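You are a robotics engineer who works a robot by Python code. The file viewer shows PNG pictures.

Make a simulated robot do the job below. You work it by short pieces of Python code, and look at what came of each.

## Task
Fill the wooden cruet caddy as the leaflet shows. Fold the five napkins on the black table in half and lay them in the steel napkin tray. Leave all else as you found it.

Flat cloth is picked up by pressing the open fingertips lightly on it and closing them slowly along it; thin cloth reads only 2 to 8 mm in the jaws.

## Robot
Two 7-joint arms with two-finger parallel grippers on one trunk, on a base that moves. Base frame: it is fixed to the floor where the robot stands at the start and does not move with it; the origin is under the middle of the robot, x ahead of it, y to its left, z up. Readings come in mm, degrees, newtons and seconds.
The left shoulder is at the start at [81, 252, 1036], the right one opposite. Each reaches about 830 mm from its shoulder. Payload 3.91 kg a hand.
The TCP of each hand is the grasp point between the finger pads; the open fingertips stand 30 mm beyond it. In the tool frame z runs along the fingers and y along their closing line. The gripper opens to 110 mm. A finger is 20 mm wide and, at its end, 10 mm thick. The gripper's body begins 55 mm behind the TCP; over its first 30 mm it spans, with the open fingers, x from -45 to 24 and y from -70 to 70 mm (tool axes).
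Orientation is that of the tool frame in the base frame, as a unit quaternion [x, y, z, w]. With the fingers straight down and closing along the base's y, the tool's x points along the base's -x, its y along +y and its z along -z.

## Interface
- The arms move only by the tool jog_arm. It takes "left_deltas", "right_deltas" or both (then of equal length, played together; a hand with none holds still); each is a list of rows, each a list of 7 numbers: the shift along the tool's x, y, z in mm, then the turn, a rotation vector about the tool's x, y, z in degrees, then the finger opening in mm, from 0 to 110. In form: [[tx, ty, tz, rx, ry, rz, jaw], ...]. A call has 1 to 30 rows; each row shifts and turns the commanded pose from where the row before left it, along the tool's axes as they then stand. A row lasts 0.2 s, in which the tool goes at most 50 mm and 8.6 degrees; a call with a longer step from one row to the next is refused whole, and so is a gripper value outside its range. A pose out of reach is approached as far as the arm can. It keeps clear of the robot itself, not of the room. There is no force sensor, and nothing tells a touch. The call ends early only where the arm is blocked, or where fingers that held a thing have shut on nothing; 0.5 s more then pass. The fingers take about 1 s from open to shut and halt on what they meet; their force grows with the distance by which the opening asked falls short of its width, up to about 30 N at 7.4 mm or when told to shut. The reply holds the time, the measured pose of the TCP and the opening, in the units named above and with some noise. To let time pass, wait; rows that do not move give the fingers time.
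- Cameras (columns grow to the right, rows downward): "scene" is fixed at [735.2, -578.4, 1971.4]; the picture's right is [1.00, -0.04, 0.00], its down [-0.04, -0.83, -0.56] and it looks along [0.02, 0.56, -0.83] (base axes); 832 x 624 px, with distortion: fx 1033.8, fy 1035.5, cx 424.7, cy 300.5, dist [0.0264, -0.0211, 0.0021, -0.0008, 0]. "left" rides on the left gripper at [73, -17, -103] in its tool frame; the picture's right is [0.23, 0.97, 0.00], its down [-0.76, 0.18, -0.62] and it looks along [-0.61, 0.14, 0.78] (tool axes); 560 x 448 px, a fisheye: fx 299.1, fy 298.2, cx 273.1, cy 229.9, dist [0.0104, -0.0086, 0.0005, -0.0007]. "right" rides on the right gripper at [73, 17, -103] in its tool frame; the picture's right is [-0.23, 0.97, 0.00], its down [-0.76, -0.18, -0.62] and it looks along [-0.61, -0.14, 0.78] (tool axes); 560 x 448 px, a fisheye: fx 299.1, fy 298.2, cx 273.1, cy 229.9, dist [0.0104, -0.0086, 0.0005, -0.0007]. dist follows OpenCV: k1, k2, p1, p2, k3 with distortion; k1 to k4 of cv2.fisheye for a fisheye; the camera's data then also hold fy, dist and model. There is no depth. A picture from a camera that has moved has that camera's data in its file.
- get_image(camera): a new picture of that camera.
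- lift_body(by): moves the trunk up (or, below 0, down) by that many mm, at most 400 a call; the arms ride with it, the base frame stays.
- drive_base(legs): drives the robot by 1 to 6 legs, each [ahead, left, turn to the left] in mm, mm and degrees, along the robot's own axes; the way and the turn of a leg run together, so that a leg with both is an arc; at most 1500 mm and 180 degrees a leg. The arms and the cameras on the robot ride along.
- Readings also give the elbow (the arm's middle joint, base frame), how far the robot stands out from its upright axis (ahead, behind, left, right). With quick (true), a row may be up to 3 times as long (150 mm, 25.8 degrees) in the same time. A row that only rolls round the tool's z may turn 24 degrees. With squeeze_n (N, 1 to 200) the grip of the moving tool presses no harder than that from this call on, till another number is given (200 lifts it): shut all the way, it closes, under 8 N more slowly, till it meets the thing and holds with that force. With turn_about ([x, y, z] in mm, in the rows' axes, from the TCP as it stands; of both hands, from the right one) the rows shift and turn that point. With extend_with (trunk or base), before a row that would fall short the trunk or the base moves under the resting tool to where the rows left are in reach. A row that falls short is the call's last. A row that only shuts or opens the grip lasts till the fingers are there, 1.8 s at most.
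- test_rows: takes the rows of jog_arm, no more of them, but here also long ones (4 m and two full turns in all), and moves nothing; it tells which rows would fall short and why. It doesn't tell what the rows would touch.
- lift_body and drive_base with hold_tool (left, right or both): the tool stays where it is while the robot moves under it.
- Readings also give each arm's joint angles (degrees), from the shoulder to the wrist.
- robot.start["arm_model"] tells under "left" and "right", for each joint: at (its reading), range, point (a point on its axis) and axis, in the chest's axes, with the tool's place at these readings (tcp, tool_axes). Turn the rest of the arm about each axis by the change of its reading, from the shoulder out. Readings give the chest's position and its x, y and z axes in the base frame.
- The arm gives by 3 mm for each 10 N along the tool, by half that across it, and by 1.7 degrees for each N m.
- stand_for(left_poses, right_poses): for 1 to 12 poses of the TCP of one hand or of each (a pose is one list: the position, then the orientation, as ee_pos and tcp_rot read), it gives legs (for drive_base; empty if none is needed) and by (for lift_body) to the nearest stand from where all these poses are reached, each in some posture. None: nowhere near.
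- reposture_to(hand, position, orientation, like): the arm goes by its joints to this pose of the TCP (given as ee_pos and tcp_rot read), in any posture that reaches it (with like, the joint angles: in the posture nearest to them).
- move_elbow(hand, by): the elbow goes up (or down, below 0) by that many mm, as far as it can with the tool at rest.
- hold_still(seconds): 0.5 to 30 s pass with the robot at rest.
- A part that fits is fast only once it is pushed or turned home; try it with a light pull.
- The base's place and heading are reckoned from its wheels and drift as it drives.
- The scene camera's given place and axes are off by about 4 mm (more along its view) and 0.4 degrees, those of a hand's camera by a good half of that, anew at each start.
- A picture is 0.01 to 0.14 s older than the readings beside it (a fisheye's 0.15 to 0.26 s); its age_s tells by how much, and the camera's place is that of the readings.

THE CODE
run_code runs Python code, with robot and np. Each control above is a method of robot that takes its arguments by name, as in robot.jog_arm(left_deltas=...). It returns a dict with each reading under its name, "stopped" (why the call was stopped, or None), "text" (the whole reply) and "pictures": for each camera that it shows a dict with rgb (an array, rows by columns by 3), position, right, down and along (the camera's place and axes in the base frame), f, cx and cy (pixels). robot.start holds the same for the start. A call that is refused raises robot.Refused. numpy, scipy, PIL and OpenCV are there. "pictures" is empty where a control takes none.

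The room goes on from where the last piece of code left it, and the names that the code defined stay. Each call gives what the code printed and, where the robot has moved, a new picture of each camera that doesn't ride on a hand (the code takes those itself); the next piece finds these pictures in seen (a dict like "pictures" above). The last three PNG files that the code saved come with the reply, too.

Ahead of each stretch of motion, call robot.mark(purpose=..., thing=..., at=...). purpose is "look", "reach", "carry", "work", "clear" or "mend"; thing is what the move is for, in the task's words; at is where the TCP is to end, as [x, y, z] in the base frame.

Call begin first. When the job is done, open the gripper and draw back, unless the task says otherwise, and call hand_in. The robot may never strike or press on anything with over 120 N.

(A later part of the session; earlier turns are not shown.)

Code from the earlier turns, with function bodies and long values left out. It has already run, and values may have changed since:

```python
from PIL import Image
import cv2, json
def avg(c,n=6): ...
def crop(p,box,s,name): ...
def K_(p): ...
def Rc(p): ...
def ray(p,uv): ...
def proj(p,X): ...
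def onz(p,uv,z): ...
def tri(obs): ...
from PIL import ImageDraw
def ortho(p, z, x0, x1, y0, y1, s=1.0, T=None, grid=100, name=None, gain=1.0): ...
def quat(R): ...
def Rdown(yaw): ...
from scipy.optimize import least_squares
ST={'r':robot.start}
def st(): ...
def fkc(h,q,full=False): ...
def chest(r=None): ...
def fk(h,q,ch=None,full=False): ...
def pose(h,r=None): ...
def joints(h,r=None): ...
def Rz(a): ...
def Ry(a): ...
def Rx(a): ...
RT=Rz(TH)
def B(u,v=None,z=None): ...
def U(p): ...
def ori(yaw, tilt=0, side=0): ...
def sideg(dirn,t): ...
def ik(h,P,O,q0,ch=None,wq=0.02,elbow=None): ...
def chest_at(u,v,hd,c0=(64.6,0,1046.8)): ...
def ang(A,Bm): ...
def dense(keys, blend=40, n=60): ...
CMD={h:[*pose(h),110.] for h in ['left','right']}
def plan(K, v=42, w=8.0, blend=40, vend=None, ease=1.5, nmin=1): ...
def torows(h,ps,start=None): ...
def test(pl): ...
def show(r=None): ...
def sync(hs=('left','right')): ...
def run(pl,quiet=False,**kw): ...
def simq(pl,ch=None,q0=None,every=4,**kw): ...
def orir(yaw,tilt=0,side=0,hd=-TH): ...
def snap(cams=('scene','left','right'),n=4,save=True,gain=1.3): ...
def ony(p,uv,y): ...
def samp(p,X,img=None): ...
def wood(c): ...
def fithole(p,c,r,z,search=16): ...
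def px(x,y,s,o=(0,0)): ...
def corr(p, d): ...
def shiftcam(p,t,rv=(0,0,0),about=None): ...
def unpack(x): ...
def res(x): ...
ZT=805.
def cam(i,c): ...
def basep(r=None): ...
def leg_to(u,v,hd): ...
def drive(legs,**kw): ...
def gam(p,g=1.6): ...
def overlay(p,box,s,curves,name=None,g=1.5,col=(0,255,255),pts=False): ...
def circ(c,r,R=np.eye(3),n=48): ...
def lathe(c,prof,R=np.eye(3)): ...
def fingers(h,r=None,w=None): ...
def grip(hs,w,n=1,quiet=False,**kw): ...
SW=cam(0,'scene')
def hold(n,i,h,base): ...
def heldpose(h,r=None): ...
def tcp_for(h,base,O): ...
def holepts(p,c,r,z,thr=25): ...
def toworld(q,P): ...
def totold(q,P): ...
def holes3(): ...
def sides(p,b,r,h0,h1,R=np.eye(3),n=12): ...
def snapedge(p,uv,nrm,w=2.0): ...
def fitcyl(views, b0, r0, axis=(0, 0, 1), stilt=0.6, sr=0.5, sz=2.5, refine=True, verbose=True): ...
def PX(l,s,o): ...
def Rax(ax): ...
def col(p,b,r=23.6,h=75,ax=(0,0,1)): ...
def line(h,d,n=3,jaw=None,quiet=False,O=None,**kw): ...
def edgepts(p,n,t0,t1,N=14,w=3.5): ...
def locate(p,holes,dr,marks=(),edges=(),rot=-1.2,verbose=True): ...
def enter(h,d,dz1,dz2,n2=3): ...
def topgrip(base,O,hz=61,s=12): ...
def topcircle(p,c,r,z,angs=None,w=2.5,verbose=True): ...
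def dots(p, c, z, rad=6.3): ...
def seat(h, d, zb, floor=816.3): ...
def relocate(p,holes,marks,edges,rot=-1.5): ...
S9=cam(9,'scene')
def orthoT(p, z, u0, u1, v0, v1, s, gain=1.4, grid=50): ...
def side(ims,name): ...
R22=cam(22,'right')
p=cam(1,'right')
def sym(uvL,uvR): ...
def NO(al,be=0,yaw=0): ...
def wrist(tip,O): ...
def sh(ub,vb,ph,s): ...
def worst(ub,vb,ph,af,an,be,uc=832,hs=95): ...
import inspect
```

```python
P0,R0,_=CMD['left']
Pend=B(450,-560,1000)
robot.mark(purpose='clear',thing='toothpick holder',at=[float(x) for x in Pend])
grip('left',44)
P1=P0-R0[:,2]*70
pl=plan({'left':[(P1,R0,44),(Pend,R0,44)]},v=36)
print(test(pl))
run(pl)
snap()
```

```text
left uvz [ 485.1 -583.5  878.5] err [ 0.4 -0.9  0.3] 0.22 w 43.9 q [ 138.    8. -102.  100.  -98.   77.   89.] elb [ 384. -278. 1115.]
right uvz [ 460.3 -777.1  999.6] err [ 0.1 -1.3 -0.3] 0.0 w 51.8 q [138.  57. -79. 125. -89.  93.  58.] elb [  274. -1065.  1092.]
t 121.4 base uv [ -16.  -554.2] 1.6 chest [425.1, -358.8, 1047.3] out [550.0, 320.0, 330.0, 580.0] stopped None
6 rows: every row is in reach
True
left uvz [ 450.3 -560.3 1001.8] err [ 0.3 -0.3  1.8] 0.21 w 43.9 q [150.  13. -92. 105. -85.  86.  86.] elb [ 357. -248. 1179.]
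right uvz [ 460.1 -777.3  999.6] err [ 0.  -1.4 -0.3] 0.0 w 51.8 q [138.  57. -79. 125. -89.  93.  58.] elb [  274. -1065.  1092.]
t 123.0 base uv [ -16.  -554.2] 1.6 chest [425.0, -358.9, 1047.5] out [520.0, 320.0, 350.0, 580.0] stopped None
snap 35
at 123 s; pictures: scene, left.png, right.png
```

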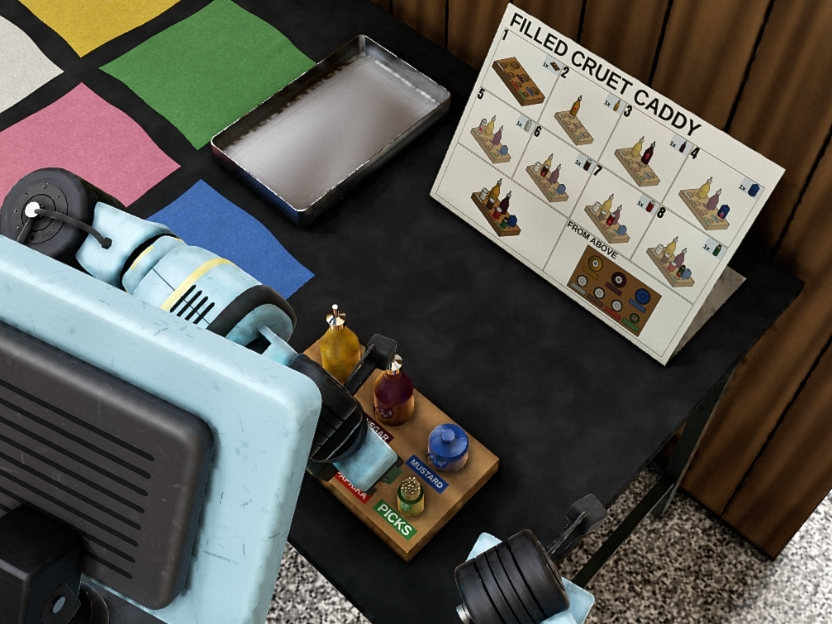

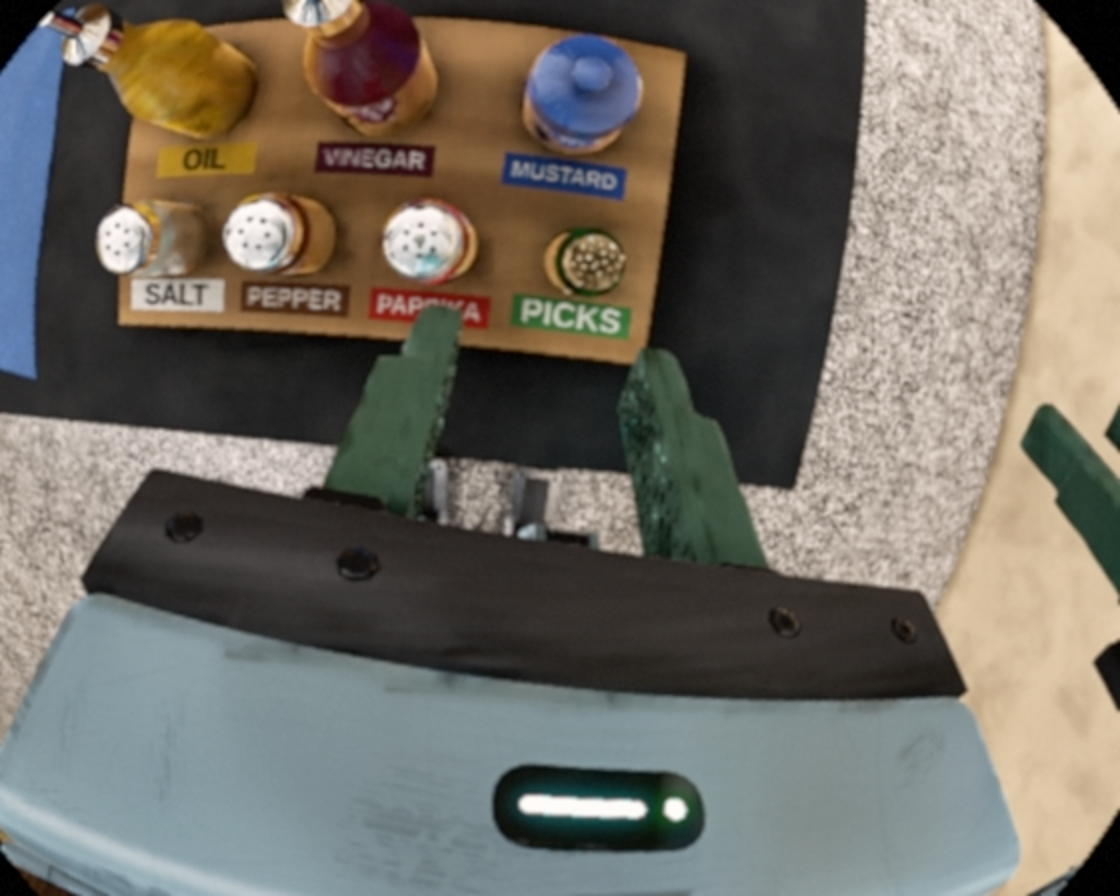

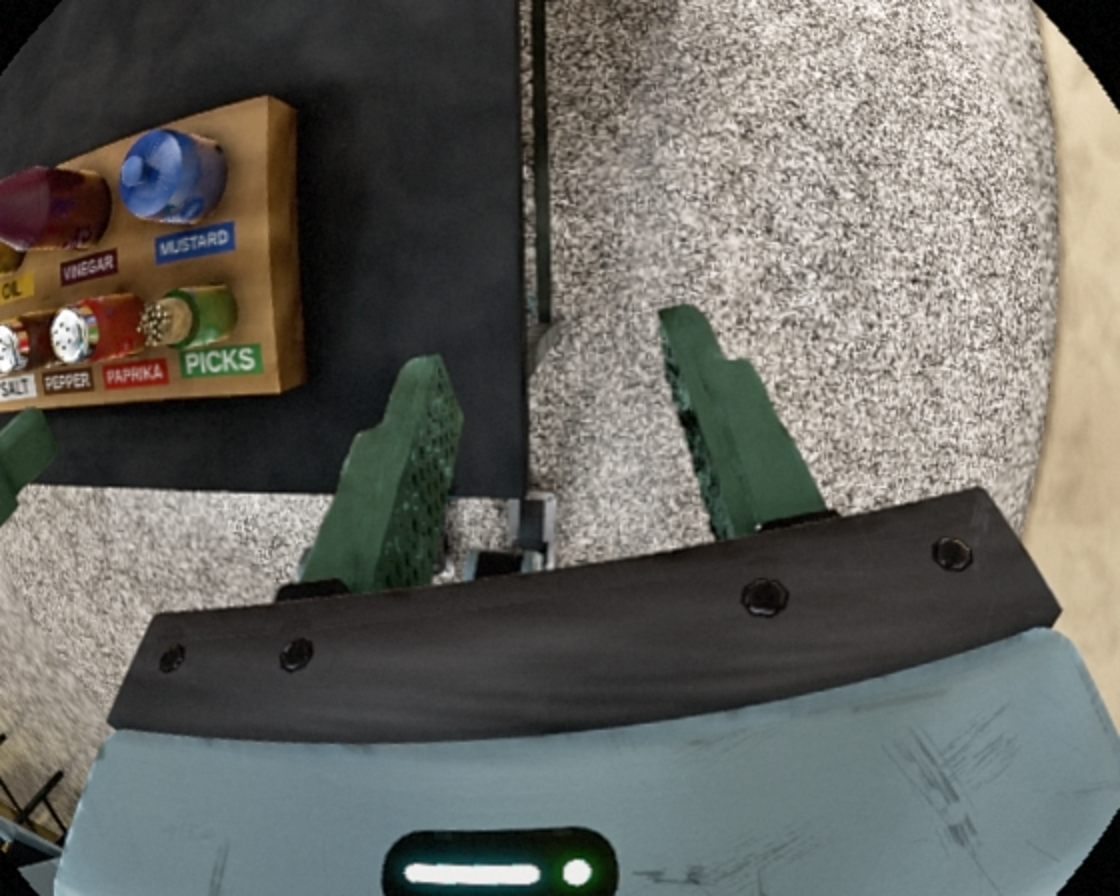

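```python
print(NO(20,15,0)); print(RT.T@NO(20,15,0)); print(RT.T@sideg(0,20)); print(RT.T@NO(20,15,180))
import dis
print(chest_at(0,0,0))
print(ik.__doc__, simq.__doc__)
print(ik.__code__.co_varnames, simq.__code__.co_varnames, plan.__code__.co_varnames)
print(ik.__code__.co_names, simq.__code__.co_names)
r=ik('left',CMD['left'][0],CMD['left'][1],joints('left'))
print(r)
```

```text
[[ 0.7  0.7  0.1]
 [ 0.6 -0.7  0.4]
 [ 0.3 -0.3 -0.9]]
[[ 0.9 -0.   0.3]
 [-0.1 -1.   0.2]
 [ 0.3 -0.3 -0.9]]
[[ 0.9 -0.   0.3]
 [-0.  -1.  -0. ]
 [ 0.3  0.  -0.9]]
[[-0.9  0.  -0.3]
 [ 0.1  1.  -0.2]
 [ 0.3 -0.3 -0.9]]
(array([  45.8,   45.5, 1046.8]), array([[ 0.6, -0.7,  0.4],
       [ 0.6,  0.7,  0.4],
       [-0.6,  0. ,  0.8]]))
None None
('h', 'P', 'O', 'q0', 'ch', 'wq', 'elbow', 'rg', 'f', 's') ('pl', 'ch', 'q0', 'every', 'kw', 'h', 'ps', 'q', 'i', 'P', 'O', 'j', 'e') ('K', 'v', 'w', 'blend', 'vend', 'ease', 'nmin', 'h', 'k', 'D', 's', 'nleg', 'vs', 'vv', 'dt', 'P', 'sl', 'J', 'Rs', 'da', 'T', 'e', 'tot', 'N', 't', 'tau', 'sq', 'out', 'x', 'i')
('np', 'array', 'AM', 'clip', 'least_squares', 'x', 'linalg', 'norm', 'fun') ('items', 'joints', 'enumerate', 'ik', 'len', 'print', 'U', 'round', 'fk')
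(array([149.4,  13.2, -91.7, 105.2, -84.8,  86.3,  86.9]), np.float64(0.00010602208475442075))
at 123 s; pictures: none, as the robot has not moved
```

```python
np.set_printoptions(precision=1,suppress=True)
def tcp_from_tip(u,v,z,O): return B(u,v,z)-O[:,2]*30
def post(ub,vb,ph,keys,verbose=True):
    ch=chest_at(ub,vb,ph)
    for h in ('left','right'):
        q=joints(h)
        for (u,v,z,O) in keys[h]:
            P=tcp_from_tip(u,v,z,O)
            q,e=ik(h,P,O,q,ch)
            F=fk(h,q,ch)
            W=P-O[:,2]*190
            S=B(ub,vb,0)+RT@Rz(ph)@np.array([81,252 if h=='left' else -252,1036])
            print(h,(u,v,z),'q',np.round(q),'e %.2f'%e,'wd %.0f'%np.linalg.norm(W-S), 'elb',U(F[2][3]) if len(F)>2 else '')
print(len(fk('left',joints('left'))), [np.shape(x) for x in fk('left',joints('left'))])
print(Rz(90))
```

```text
2 [(3,), (3, 3)]
[[ 0. -1.  0.]
 [ 1.  0.  0.]
 [ 0.  0.  1.]]
at 123 s; pictures: none, as the robot has not moved
```

```python
o=fk('left',joints('left'),None,True); print(type(o),len(o)); print(o)
```

```text
<class 'tuple'> 4
(array([ 714.6,  -80.5, 1002. ]), array([[ 0.7,  0.7,  0.3],
       [ 0.6, -0.8,  0.2],
       [ 0.3, -0. , -0.9]]), array([[ 305.3, -220.8, 1036.4],
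       [ 254.8, -172.3, 1036.4],
       [ 299.2,  -93.5, 1078.7],
       [ 428.4,   74.9, 1179.5],
       [ 517.4,   24.4, 1188.5],
       [ 665.3, -123. , 1180.4],
       [ 679.5, -110.7, 1128.7]]), array([[ 0.7, -0.7,  0. ],
       [-0.3, -0.3,  0.9],
       [-0.4, -0.8, -0.4],
       [ 0.3,  0.3, -0.9],
       [-0.7,  0.7,  0. ],
       [ 0.7,  0.7,  0.3],
       [-0.3, -0.2,  0.9]]))
at 123 s; pictures: none, as the robot has not moved
```

```python
def post(ub,vb,ph,keys,q0=None):
    ch=chest_at(ub,vb,ph); out={}
    for h in ('left','right'):
        q=joints(h) if q0 is None else q0[h]
        for (u,v,z,O) in keys[h]:
            P=tcp_from_tip(u,v,z,O)
            q,e=ik(h,P,O,q,ch)
            F=fk(h,q,ch,True)
            print(h,(u,v,z),'q',np.round(q),'e %.2f'%e,'wd %.0f'%np.linalg.norm(F[2][5]-F[2][1]), 'elb',np.round(U(F[2][3])),'wr',np.round(U(F[2][5])))
        out[h]=q
    return out
for ub,vb,ph in ((-60,-115,-15),(-90,-100,-20)):
    print('--- pick',ub,vb,ph)
    q=post(ub,vb,ph,{'left':[(606,-130,900,NO(12)),(606,-130,805,NO(12)),(606,-130,990,NO(12))],'right':[(416,-122,900,NO(12)),(416,-122,805,NO(12)),(416,-122,990,NO(12))]})
for ub,vb,ph in ((185,-105,-15),(180,-70,-20)):
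    print('--- lay',ub,vb,ph)
    post(ub,vb,ph,{'left':[(927,5,975,NO(20)),(927,-130,830,NO(20,15))],'right':[(737,5,975,NO(20)),(737,-130,830,NO(20,15))]},q)
```

```text
--- pick -60 -115 -15
left (606, -130, 900) q [ 138.   25. -100.   77.  -87.   85.   66.] e 0.01 wd 538 elb [ 408.  138. 1110.] wr [ 560. -130. 1115.]
left (606, -130, 805) q [ 130.   25. -104.   79.  -93.   76.   69.] e 0.00 wd 533 elb [ 415.  139. 1065.] wr [ 560. -130. 1020.]
left (606, -130, 990) q [145.  22. -96.  70. -83.  93.  62.] e 0.01 wd 559 elb [ 397.  126. 1149.] wr [ 560. -130. 1205.]
right (416, -122, 900) q [134.  -3. -87.  90. -92.  90.  78.] e 0.01 wd 497 elb [ 280. -416. 1094.] wr [ 370. -122. 1115.]
right (416, -122, 805) q [ 126.   -3.  -94.   91. -100.   83.   81.] e 0.00 wd 490 elb [ 285. -418. 1044.] wr [ 370. -122. 1020.]
right (416, -122, 990) q [141.  -5. -79.  83. -85.  98.  74.] e 0.00 wd 519 elb [ 270. -406. 1140.] wr [ 370. -122. 1205.]
--- pick -90 -100 -20
left (606, -130, 900) q [ 138.   29. -100.   73.  -88.   85.   64.] e 0.01 wd 549 elb [ 398.  132. 1107.] wr [ 560. -130. 1115.]
left (606, -130, 805) q [ 130.   29. -104.   75.  -93.   76.   67.] e 0.00 wd 543 elb [ 405.  133. 1063.] wr [ 560. -130. 1020.]
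left (606, -130, 990) q [145.  26. -97.  66. -84.  94.  60.] e 0.01 wd 569 elb [ 388.  119. 1146.] wr [ 560. -130. 1205.]
right (416, -122, 900) q [133.  -9. -87.  78. -92.  89.  68.] e 0.01 wd 535 elb [ 228. -395. 1091.] wr [ 370. -122. 1115.]
right (416, -122, 805) q [125.  -9. -94.  80. -99.  82.  70.] e 0.00 wd 529 elb [ 233. -397. 1041.] wr [ 370. -122. 1020.]
right (416, -122, 990) q [141. -11. -80.  71. -87.  96.  63.] e 0.01 wd 556 elb [ 218. -382. 1136.] wr [ 370. -122. 1205.]
--- lay 185 -105 -15
left (927, 5, 975) q [144.  37. -99.  72. -91.  85.  49.] e 0.00 wd 555 elb [ 633.  217. 1130.] wr [ 852.    5. 1182.]
left (927, -130, 830) q [ 131.    8. -107.   51.  -99.   83.   56.] e 0.01 wd 604 elb [ 655.   51. 1066.] wr [ 852. -184. 1030.]
right (737, 5, 975) q [146. -23. -90.  58. -87.  81.  67.] e 17.81 wd 589 elb [ 502. -288. 1148.] wr [ 650.  -18. 1178.]
right (737, -130, 830) q [130.   5. -98.  89. -99.  62.  75.] e 0.01 wd 500 elb [ 520. -455. 1066.] wr [ 662. -183. 1030.]
--- lay 180 -70 -20
left (927, 5, 975) q [ 145.   40. -100.   74.  -92.   86.   53.] e 0.00 wd 547 elb [ 649.  232. 1130.] wr [ 852.    5. 1182.]
left (927, -130, 830) q [ 131.   11. -107.   51. -100.   84.   59.] e 0.01 wd 603 elb [ 666.   60. 1066.] wr [ 852. -184. 1030.]
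right (737, 5, 975) q [146. -23. -90.  59. -86.  79.  63.] e 20.75 wd 587 elb [ 480. -280. 1149.] wr [ 646.  -21. 1177.]
right (737, -130, 830) q [130.   3. -98.  84. -95.  61.  67.] e 0.01 wd 514 elb [ 487. -436. 1065.] wr [ 662. -183. 1030.]
at 123 s; pictures: none, as the robot has not moved
```

```python
def evalstand(ub,vb,ph,path,uf=920,un=740,alf=25,aln=22):
    ch=chest_at(ub,vb,ph); res={}
    for h,u,al,q in (('left',uf,alf,np.array([138,25,-100,70,-90,85,60.])),('right',un,aln,np.array([134,-3,-87,85,-92,85,70.]))):
        wd=[];j2=[];el=[];es=[]
        for (v,hh,be) in path:
            O=NO(al,be); P=tcp_from_tip(u,v,ZT+hh,O)
            q,e=ik(h,P,O,q,ch); F=fk(h,q,ch,True)
            wd.append(np.linalg.norm((P-O[:,2]*190)-F[2][1])); j2.append(q[1]); el.append(U(F[2][3])); es.append(e)
        res[h]=(max(wd),min(j2),el[-1],max(es))
    return res
path=[(35,135,35),(-40,100,30),(-135,22,18)]
for ph in (-5,-10,-15,-20):
    for ub in (170,190):
        for vb in (-140,-110,-80,-50):
            r=evalstand(ub,vb,ph,path)
            print(ph,ub,vb,'L wd %.0f j2 %.0f | R wd %.0f j2 %.0f'%(r['left'][0],r['left'][1],r['right'][0],r['right'][1]),np.round(r['right'][2]))
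```

```text
-5 170 -140 L wd 631 j2 -9 | R wd 537 j2 -5 [ 551. -488. 1030.]
-5 170 -110 L wd 646 j2 -21 | R wd 520 j2 1 [ 542. -484. 1025.]
-5 170 -80 L wd 661 j2 -23 | R wd 504 j2 5 [ 531. -480. 1021.]
-5 170 -50 L wd 678 j2 -23 | R wd 490 j2 10 [ 519. -474. 1018.]
-5 190 -140 L wd 613 j2 -4 | R wd 522 j2 -4 [ 569. -494. 1028.]
-5 190 -110 L wd 628 j2 -11 | R wd 504 j2 1 [ 560. -491. 1024.]
-5 190 -80 L wd 645 j2 -23 | R wd 488 j2 6 [ 548. -487. 1019.]
-5 190 -50 L wd 662 j2 -23 | R wd 472 j2 11 [ 534. -481. 1016.]
-10 170 -140 L wd 608 j2 3 | R wd 558 j2 -12 [ 531. -479. 1033.]
-10 170 -110 L wd 623 j2 -3 | R wd 541 j2 -7 [ 524. -476. 1028.]
-10 170 -80 L wd 639 j2 -12 | R wd 526 j2 -2 [ 514. -471. 1024.]
-10 170 -50 L wd 655 j2 -21 | R wd 512 j2 3 [ 503. -465. 1020.]
-10 190 -140 L wd 590 j2 6 | R wd 542 j2 -10 [ 549. -487. 1032.]
-10 190 -110 L wd 606 j2 1 | R wd 525 j2 -5 [ 541. -484. 1027.]
-10 190 -80 L wd 622 j2 -6 | R wd 509 j2 -0 [ 531. -479. 1023.]
-10 190 -50 L wd 639 j2 -16 | R wd 494 j2 5 [ 518. -474. 1019.]
-15 170 -140 L wd 585 j2 14 | R wd 578 j2 -19 [ 511. -469. 1035.]
-15 170 -110 L wd 599 j2 8 | R wd 562 j2 -14 [ 505. -466. 1030.]
-15 170 -80 L wd 615 j2 2 | R wd 547 j2 -9 [ 496. -461. 1026.]
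-15 170 -50 L wd 632 j2 -7 | R wd 533 j2 -4 [ 486. -455. 1022.]
-15 190 -140 L wd 567 j2 16 | R wd 562 j2 -17 [ 529. -478. 1035.]
-15 190 -110 L wd 582 j2 10 | R wd 545 j2 -12 [ 522. -475. 1030.]
-15 190 -80 L wd 599 j2 5 | R wd 530 j2 -7 [ 513. -470. 1026.]
-15 190 -50 L wd 616 j2 -2 | R wd 515 j2 -2 [ 502. -464. 1021.]
-20 170 -140 L wd 562 j2 23 | R wd 597 j2 -23 [ 489. -450. 1077.]
-20 170 -110 L wd 576 j2 18 | R wd 582 j2 -21 [ 485. -454. 1031.]
-20 170 -80 L wd 592 j2 12 | R wd 567 j2 -16 [ 478. -449. 1027.]
-20 170 -50 L wd 609 j2 6 | R wd 554 j2 -11 [ 469. -442. 1023.]
-20 190 -140 L wd 544 j2 25 | R wd 581 j2 -23 [ 506. -460. 1083.]
-20 190 -110 L wd 559 j2 20 | R wd 565 j2 -19 [ 502. -464. 1032.]
-20 190 -80 L wd 576 j2 14 | R wd 550 j2 -14 [ 494. -460. 1027.]
-20 190 -50 L wd 593 j2 8 | R wd 536 j2 -9 [ 484. -453. 1023.]
at 123 s; pictures: none, as the robot has not moved
```

```python
leg=leg_to(-45,-108,-10.5); print(leg)
robot.mark(purpose='reach',thing='blue napkin',at=[float(x) for x in B(616,-118,835)])
drive([leg])
snap()
```

```text
[-63.7, 443.4, -12.1]
left uvz [ 410.1 -208.3 1001. ] err [0. 0. 0.] 0.0 w 43.9 q [149.  13. -92. 105. -85.  86.  87.] elb [ 385.  115. 1179.]
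right uvz [ 374.1 -422.2 1000. ] err [0. 0. 0.] 0.0 w 51.8 q [138.  57. -79. 125. -89.  93.  58.] elb [ 133. -666. 1093.]
t 127.3 base uv [ -43.3 -101.9] -10.9 chest [96.2, -69.8, 1047.6] out [520.0, 320.0, 350.0, 580.0] stopped None
snap 36
at 127 s; pictures: scene, left.png, right.png
```

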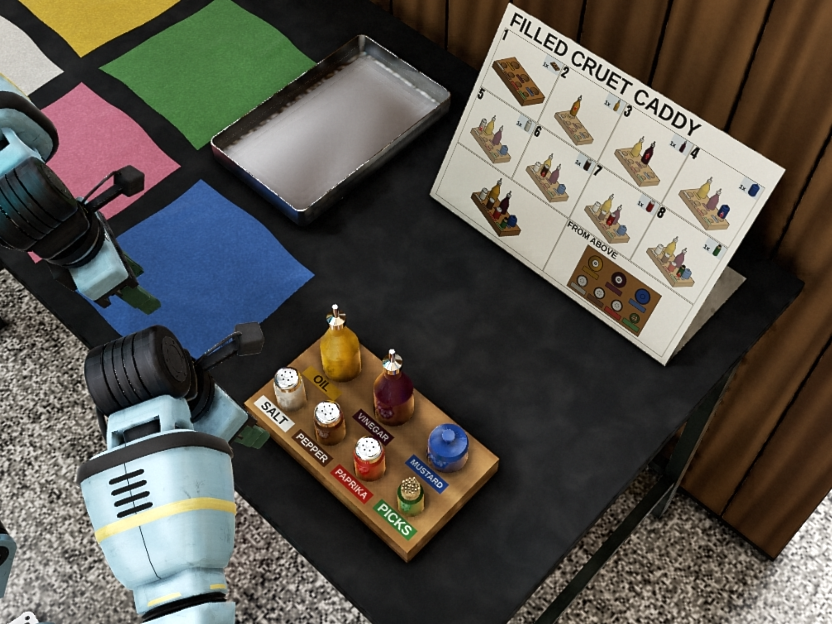

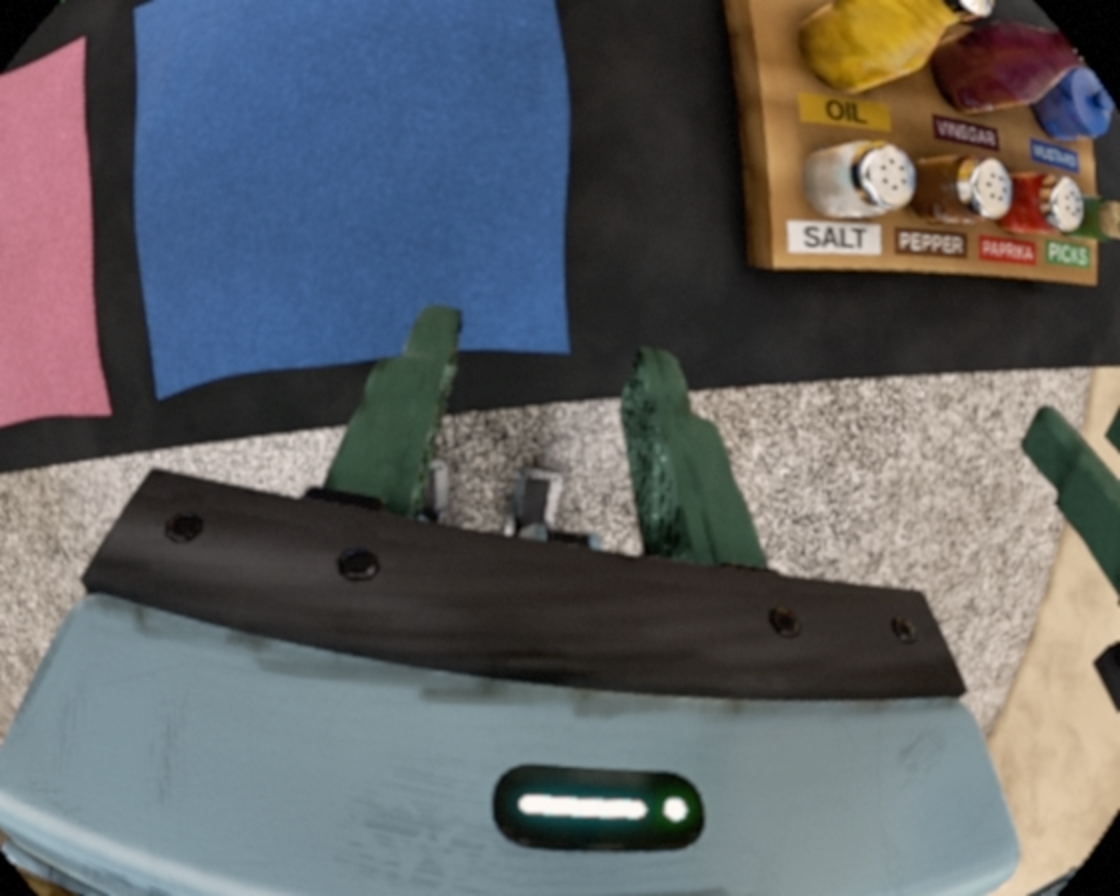

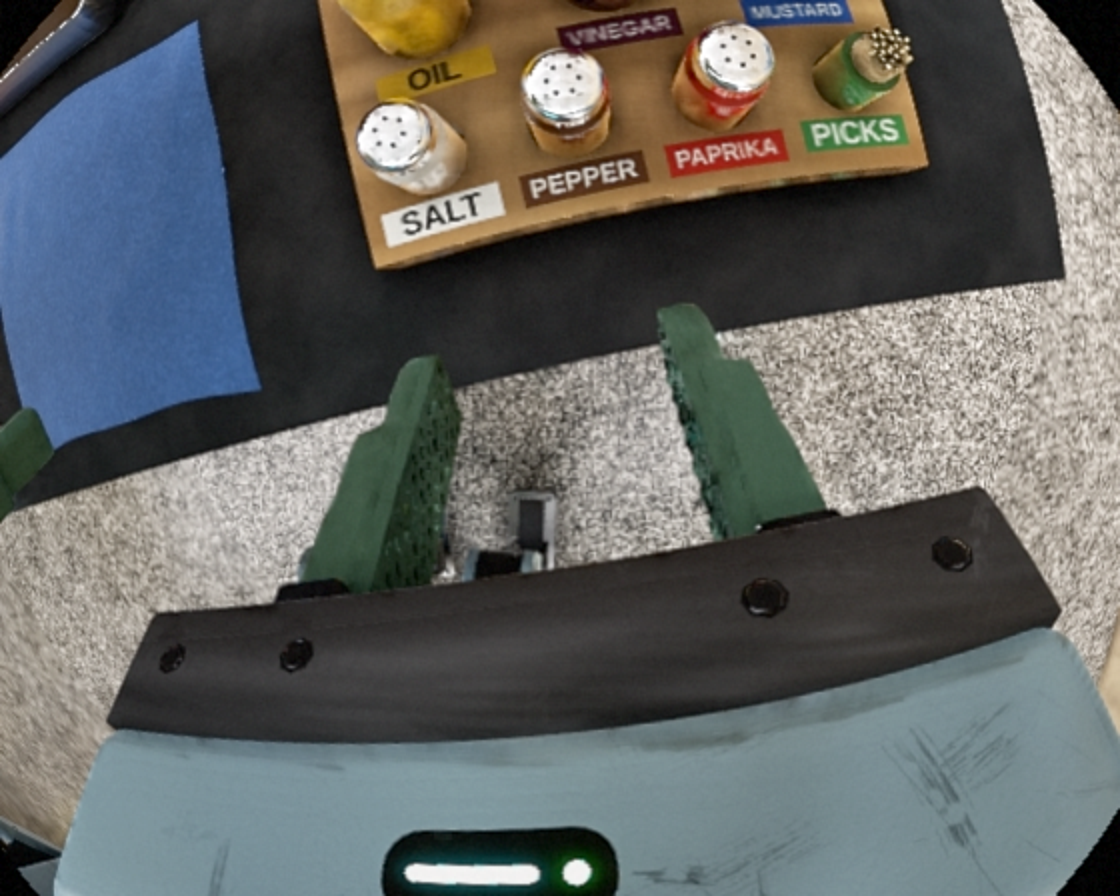

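```python
ims=[orthoT(cam(36,c),ZT+1,320,700,-320,60,1.5) for c in ('scene','left','right')]
print(type(ims[0]),getattr(ims[0],'size',None),getattr(ims[0],'shape',None))
side(ims,'o.png')
print(cam(36,'left').keys()); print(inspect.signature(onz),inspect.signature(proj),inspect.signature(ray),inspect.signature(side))
```

```text
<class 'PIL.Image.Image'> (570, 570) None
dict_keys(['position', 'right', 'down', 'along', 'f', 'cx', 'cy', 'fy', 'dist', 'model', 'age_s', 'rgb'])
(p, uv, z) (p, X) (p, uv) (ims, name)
at 127 s; pictures: o.png
```

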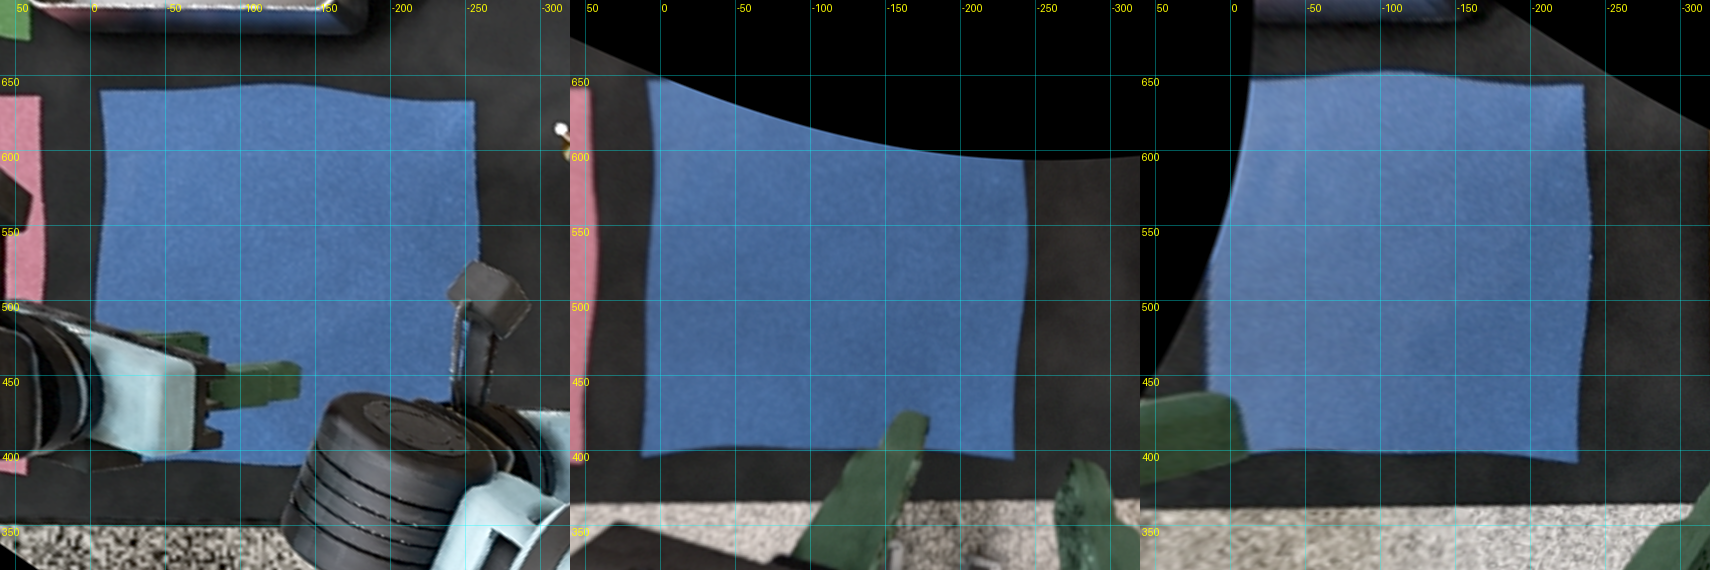

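```python
sync()
def NZ(al,be,psi): # lean frame turned by psi about the vertical
    return Rz(psi)@NO(al,be)
psi=-1.7
Ol=NZ(12,0,psi); Or=NZ(12,0,psi)
PL=tcp_from_tip(613,-118,ZT+60,Ol); PR=tcp_from_tip(425,-109,ZT+60,Or)
from scipy.spatial.transform import Rotation as Rot, Slerp
def mid(Ra,Rb,t): return Ra@Rot.from_rotvec(Rot.from_matrix(Ra.T@Rb).as_rotvec()*t).as_matrix()
K={'left':[(B(590,-145,965),mid(CMD['left'][1],Ol,0.7),40),(PL,Ol,40)],
   'right':[(B(398,-270,985),mid(CMD['right'][1],Or,0.6),44),(PR,Or,40)]}
pl=plan(K,v=40,blend=70)
print(test(pl))
```

```text
11 rows: every row is in reach
True
at 127 s; pictures: scene
```

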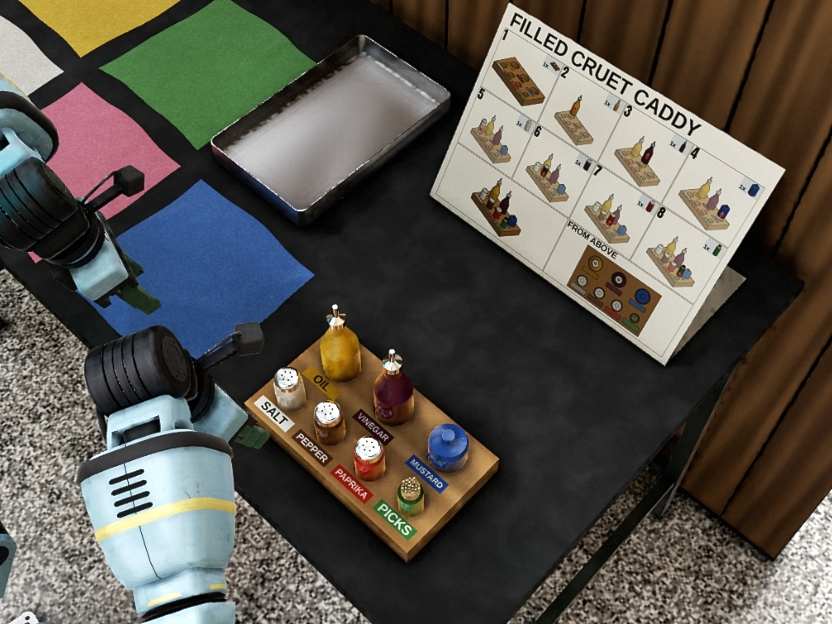

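```python
robot.mark(purpose='reach',thing='blue napkin',at=[float(x) for x in tcp_from_tip(613,-118,ZT,Ol)])
run(pl)
snap()
ims=[orthoT(cam(-1,c),ZT+1,320,700,-320,60,1.5) for c in ('left','right')]
side(ims,'o.png')
```

```text
left uvz [ 606.6 -119.   894.4] err [-0.1 -1.2  0.1] 0.18 w 41.0 q [ 135.   20. -100.   75.  -89.   81.   64.] elb [ 411.  149. 1093.]
right uvz [ 418.6 -110.1  894.6] err [-0.1 -1.2  0.3] 0.16 w 40.0 q [131.   2. -90.  96. -94.  89.  86.] elb [ 317. -412. 1078.]
t 130.0 base uv [ -43.3 -102.3] -10.9 chest [97.5, -71.2, 1046.2] out [710.0, 320.0, 410.0, 310.0] stopped None
snap 37
at 130 s; pictures: scene, left.png, right.png, o.png
```

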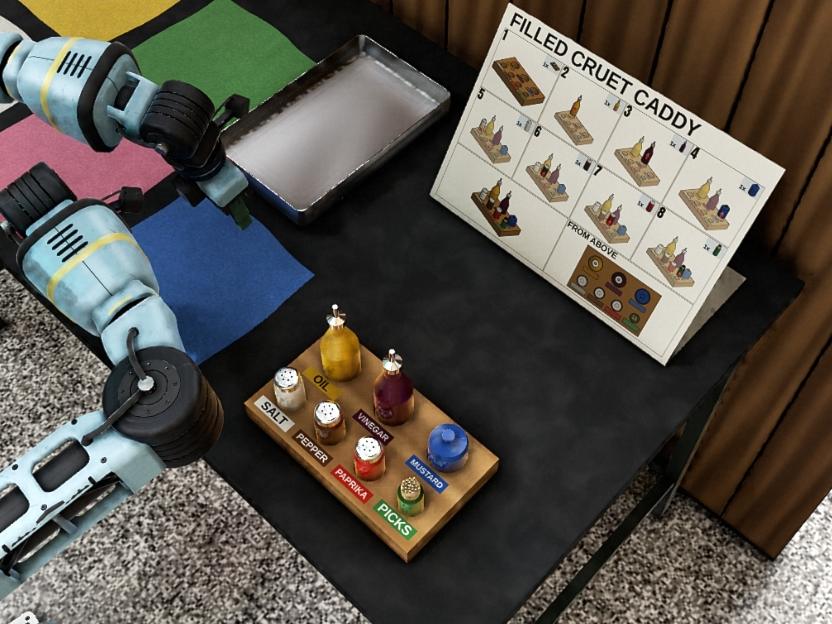

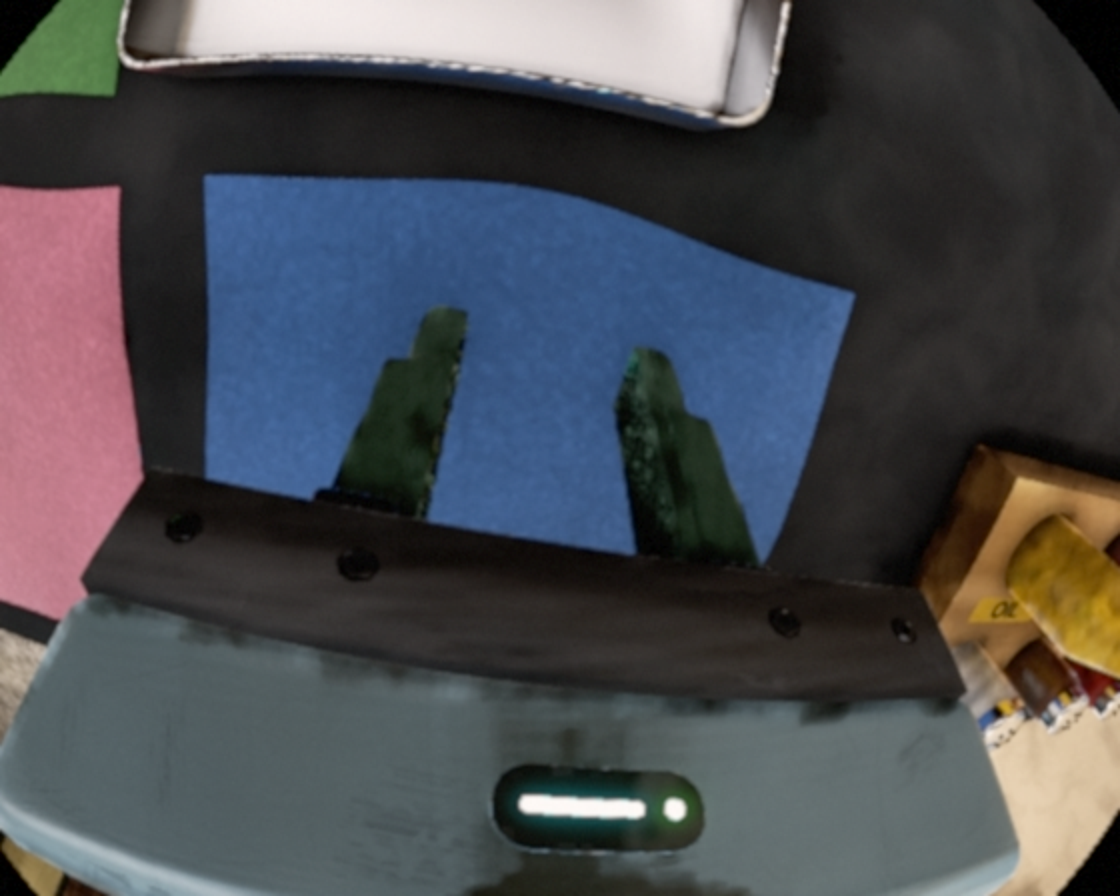

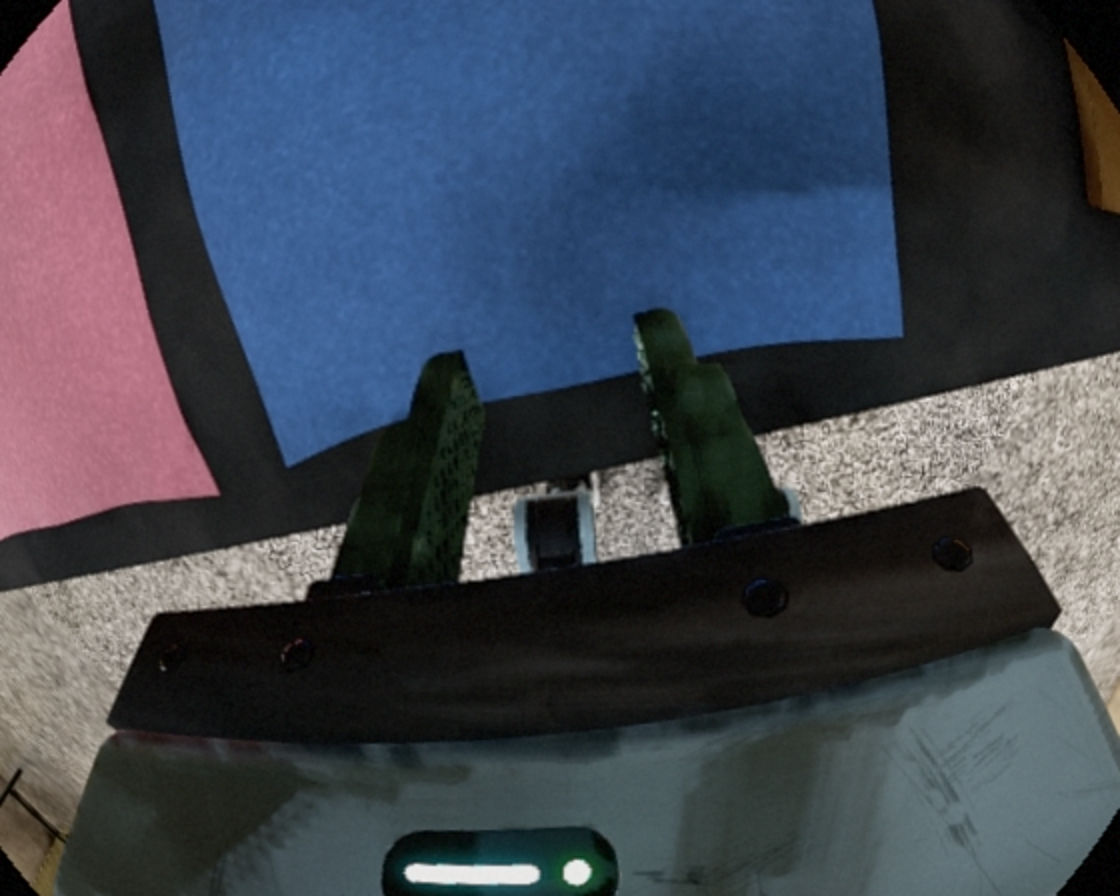

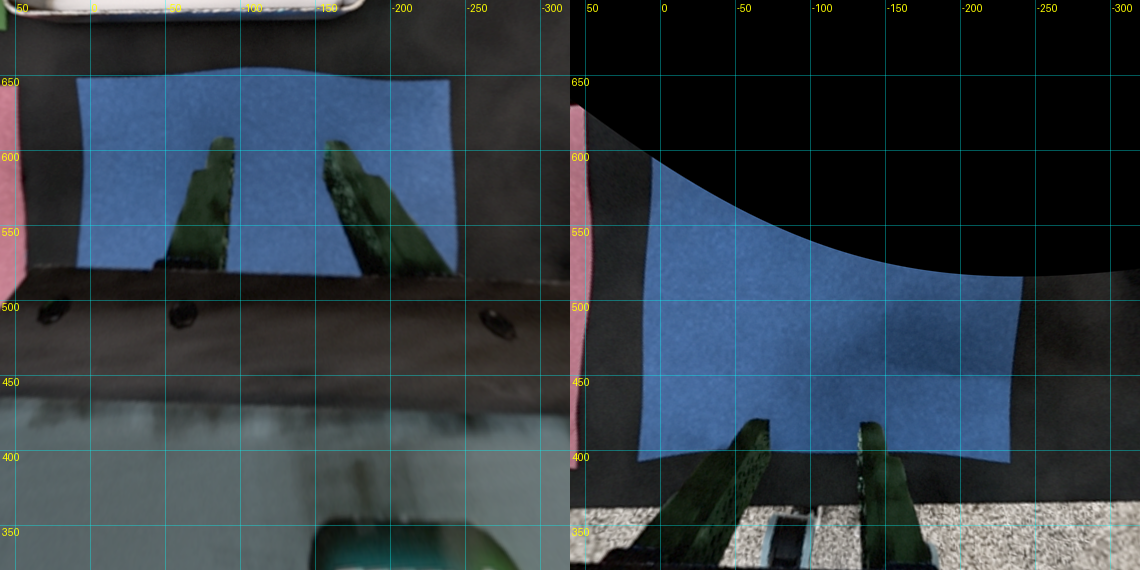

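```python
PL=tcp_from_tip(615,-116,ZT+1.5,Ol); PR=tcp_from_tip(427,-109.5,ZT+1.5,Or)
pl=plan({'left':[(PL,Ol,40)],'right':[(PR,Or,40)]},v=18)
run(pl)
snap()
```

```text
left uvz [ 608.9 -117.3  835.7] err [ 0.1 -1.5 -0.1] 0.12 w 41.0 q [ 130.   20. -103.   75.  -93.   76.   66.] elb [ 415.  148. 1063.]
right uvz [ 420.9 -110.5  836.4] err [ 0.1 -1.2  0.6] 0.16 w 40.0 q [ 126.    1.  -94.   96. -100.   84.   87.] elb [ 319. -411. 1045.]
t 131.4 base uv [ -43.3 -102.3] -10.9 chest [97.5, -71.2, 1046.2] out [710.0, 320.0, 410.0, 310.0] stopped None
snap 38
at 131 s; pictures: scene, left.png, right.png
```

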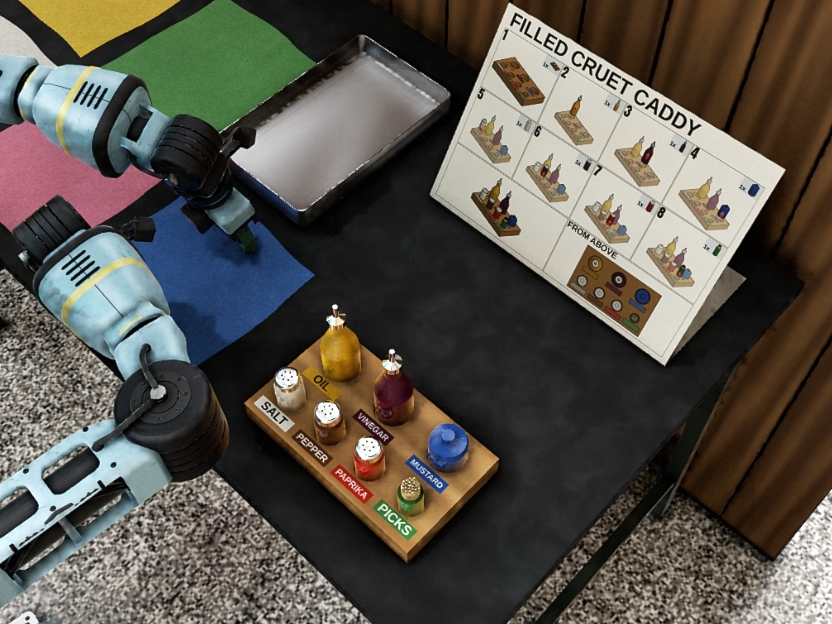

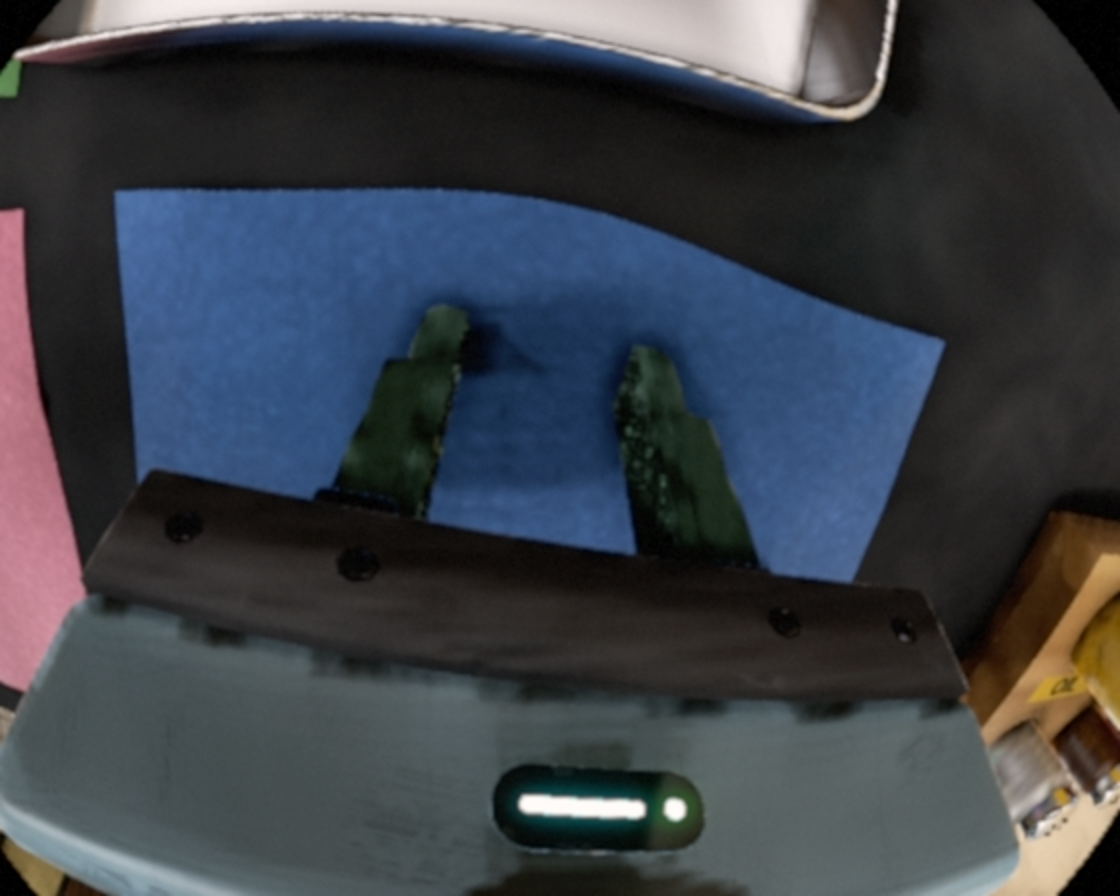

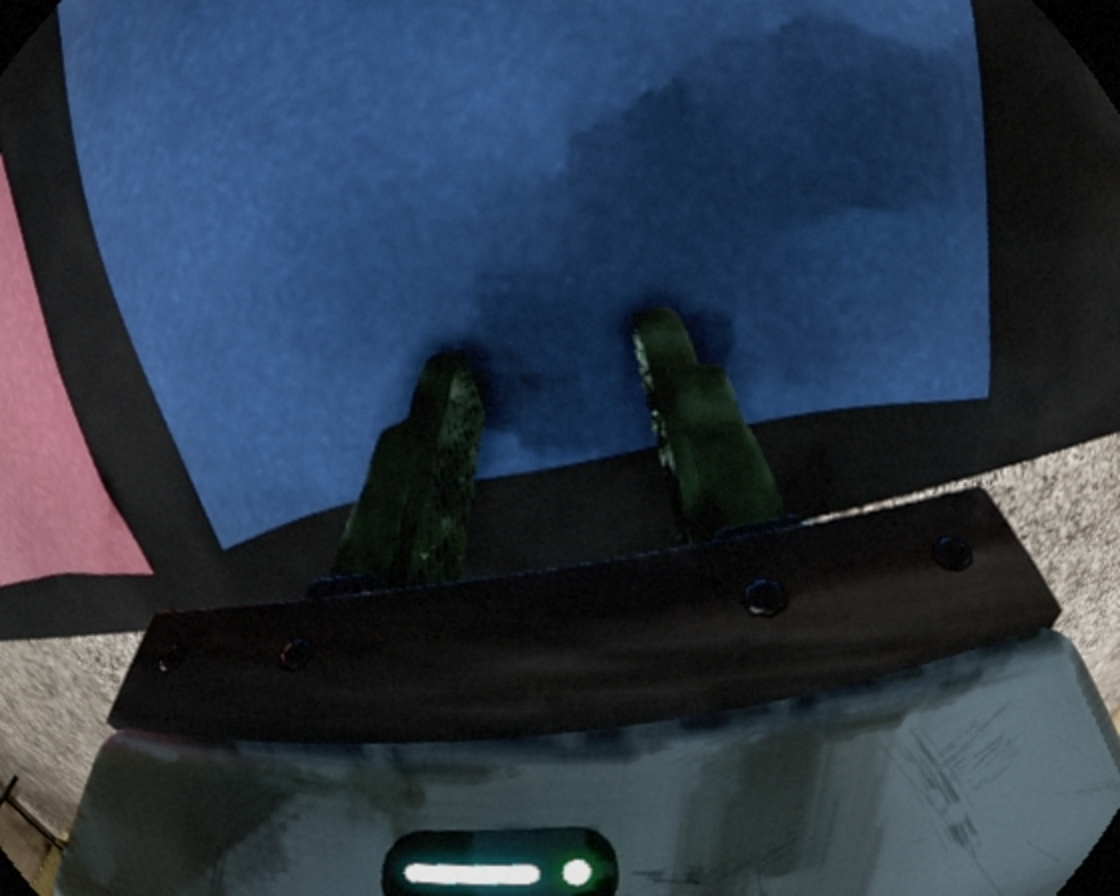

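```python
import cv2
def corner(p,xy,win=5):
    g=cv2.cvtColor(p['rgb'].astype(np.uint8),cv2.COLOR_RGB2GRAY).astype(np.float32) if False else p['rgb'].astype(np.float32).max(2)
    c=np.array([[xy]],np.float32)
    cv2.cornerSubPix(g,c,(win,win),(-1,-1),(3,50,0.001))
    return c[0,0]
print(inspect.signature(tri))
obs={'left':[((204,175),(115,191)),((855,294),(945,341))],'right':[((287,467),(223,549)),((903,336),(989,397))]}
for h,L in obs.items():
    for a,b in L:
        pa,pb=cam(37,h),cam(38,h)
        ca=corner(pa,(a[0]/2-0.25,a[1]/2-0.25)); cb=corner(pb,(b[0]/2-0.25,b[1]/2-0.25))
        best=min(((np.linalg.norm(onz(pa,ca,z)-onz(pb,cb,z)),z) for z in np.arange(795,815,0.1)))
        print(h,ca,cb,best,U(onz(pb,cb,best[1])))
```

```text
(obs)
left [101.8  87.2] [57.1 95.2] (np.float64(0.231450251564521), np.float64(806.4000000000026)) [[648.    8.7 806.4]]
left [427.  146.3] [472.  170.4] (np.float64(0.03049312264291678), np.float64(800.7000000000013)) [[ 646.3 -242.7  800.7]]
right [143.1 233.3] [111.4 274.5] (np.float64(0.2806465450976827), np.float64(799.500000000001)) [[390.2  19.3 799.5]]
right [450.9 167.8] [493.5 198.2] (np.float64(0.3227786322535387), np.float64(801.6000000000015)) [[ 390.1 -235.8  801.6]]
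at 131 s; pictures: none, as the robot has not moved
```

```python
def down(dl,dr,n=1):
    K={}
    rows={}
    for h,d in (('left',dl),('right',dr)):
        P,R,j=CMD[h]
        K[h]=[(P+np.array([0,0,-d]),R,j)]
    pl=plan(K,v=10,nmin=n); return run(pl)
down(4,4)
```

```text
left uvz [ 608.7 -117.2  835.1] err [-0.1 -1.4  3.3] 0.36 w 40.7 q [ 130.   20. -103.   75.  -93.   76.   66.] elb [ 415.  148. 1063.]
right uvz [ 420.8 -110.6  835.9] err [-0.  -1.3  4.1] 0.3 w 40.0 q [ 126.    2.  -94.   96. -100.   84.   87.] elb [ 320. -412. 1045.]
t 131.9 base uv [ -43.3 -102.3] -10.9 chest [96.8, -71.9, 1046.4] out [710.0, 320.0, 410.0, 310.0] stopped None
at 132 s; pictures: scene
```

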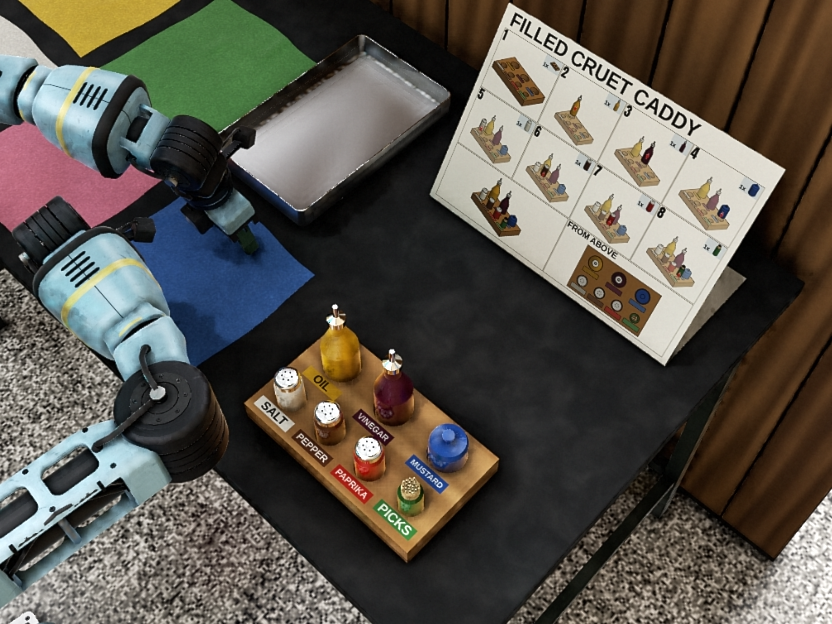

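```python
def pinch(ease={'left':1.0,'right':1.6},ws=(35,30,25,20,15,10,0)):
    rows={}
    for h in ('left','right'):
        P,R,j=CMD[h]
        d=R.T@np.array([0,0,ease[h]])
        rows[h]=[[*map(float,d*(1 if i==0 else 0)),0,0,0,w] for i,w in enumerate(ws)]
        CMD[h]=[P+np.array([0,0,ease[h]]),R,0]
    r=robot.jog_arm(left_deltas=rows['left'],right_deltas=rows['right'],squeeze_n=25)
    return r
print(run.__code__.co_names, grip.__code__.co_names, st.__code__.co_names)
```

```text
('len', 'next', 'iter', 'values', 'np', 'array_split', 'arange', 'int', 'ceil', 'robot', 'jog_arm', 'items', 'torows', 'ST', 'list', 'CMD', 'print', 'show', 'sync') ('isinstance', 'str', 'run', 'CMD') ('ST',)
at 132 s; pictures: none, as the robot has not moved
```

```python
print(type(ST), list(ST)[:3] if isinstance(ST,dict) else len(ST))
def pinch(el=1.0,er=1.0,ws=(35,30,25,20,15,10,0)):
    pl={}
    for h,e in (('left',el),('right',er)):
        P,R,j=CMD[h]
        pl[h]=[(P+np.array([0,0,e]),R,w) for w in ws]
    return run(pl,squeeze_n=25)
print(pl['left'][0])
```

```text
<class 'dict'> ['r']
(array([513.6, 344.2, 888.9]), array([[ 0.7,  0.7,  0.2],
       [ 0.7, -0.7,  0.1],
       [ 0.2, -0. , -1. ]]), 40.0)
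at 132 s; pictures: none, as the robot has not moved
```

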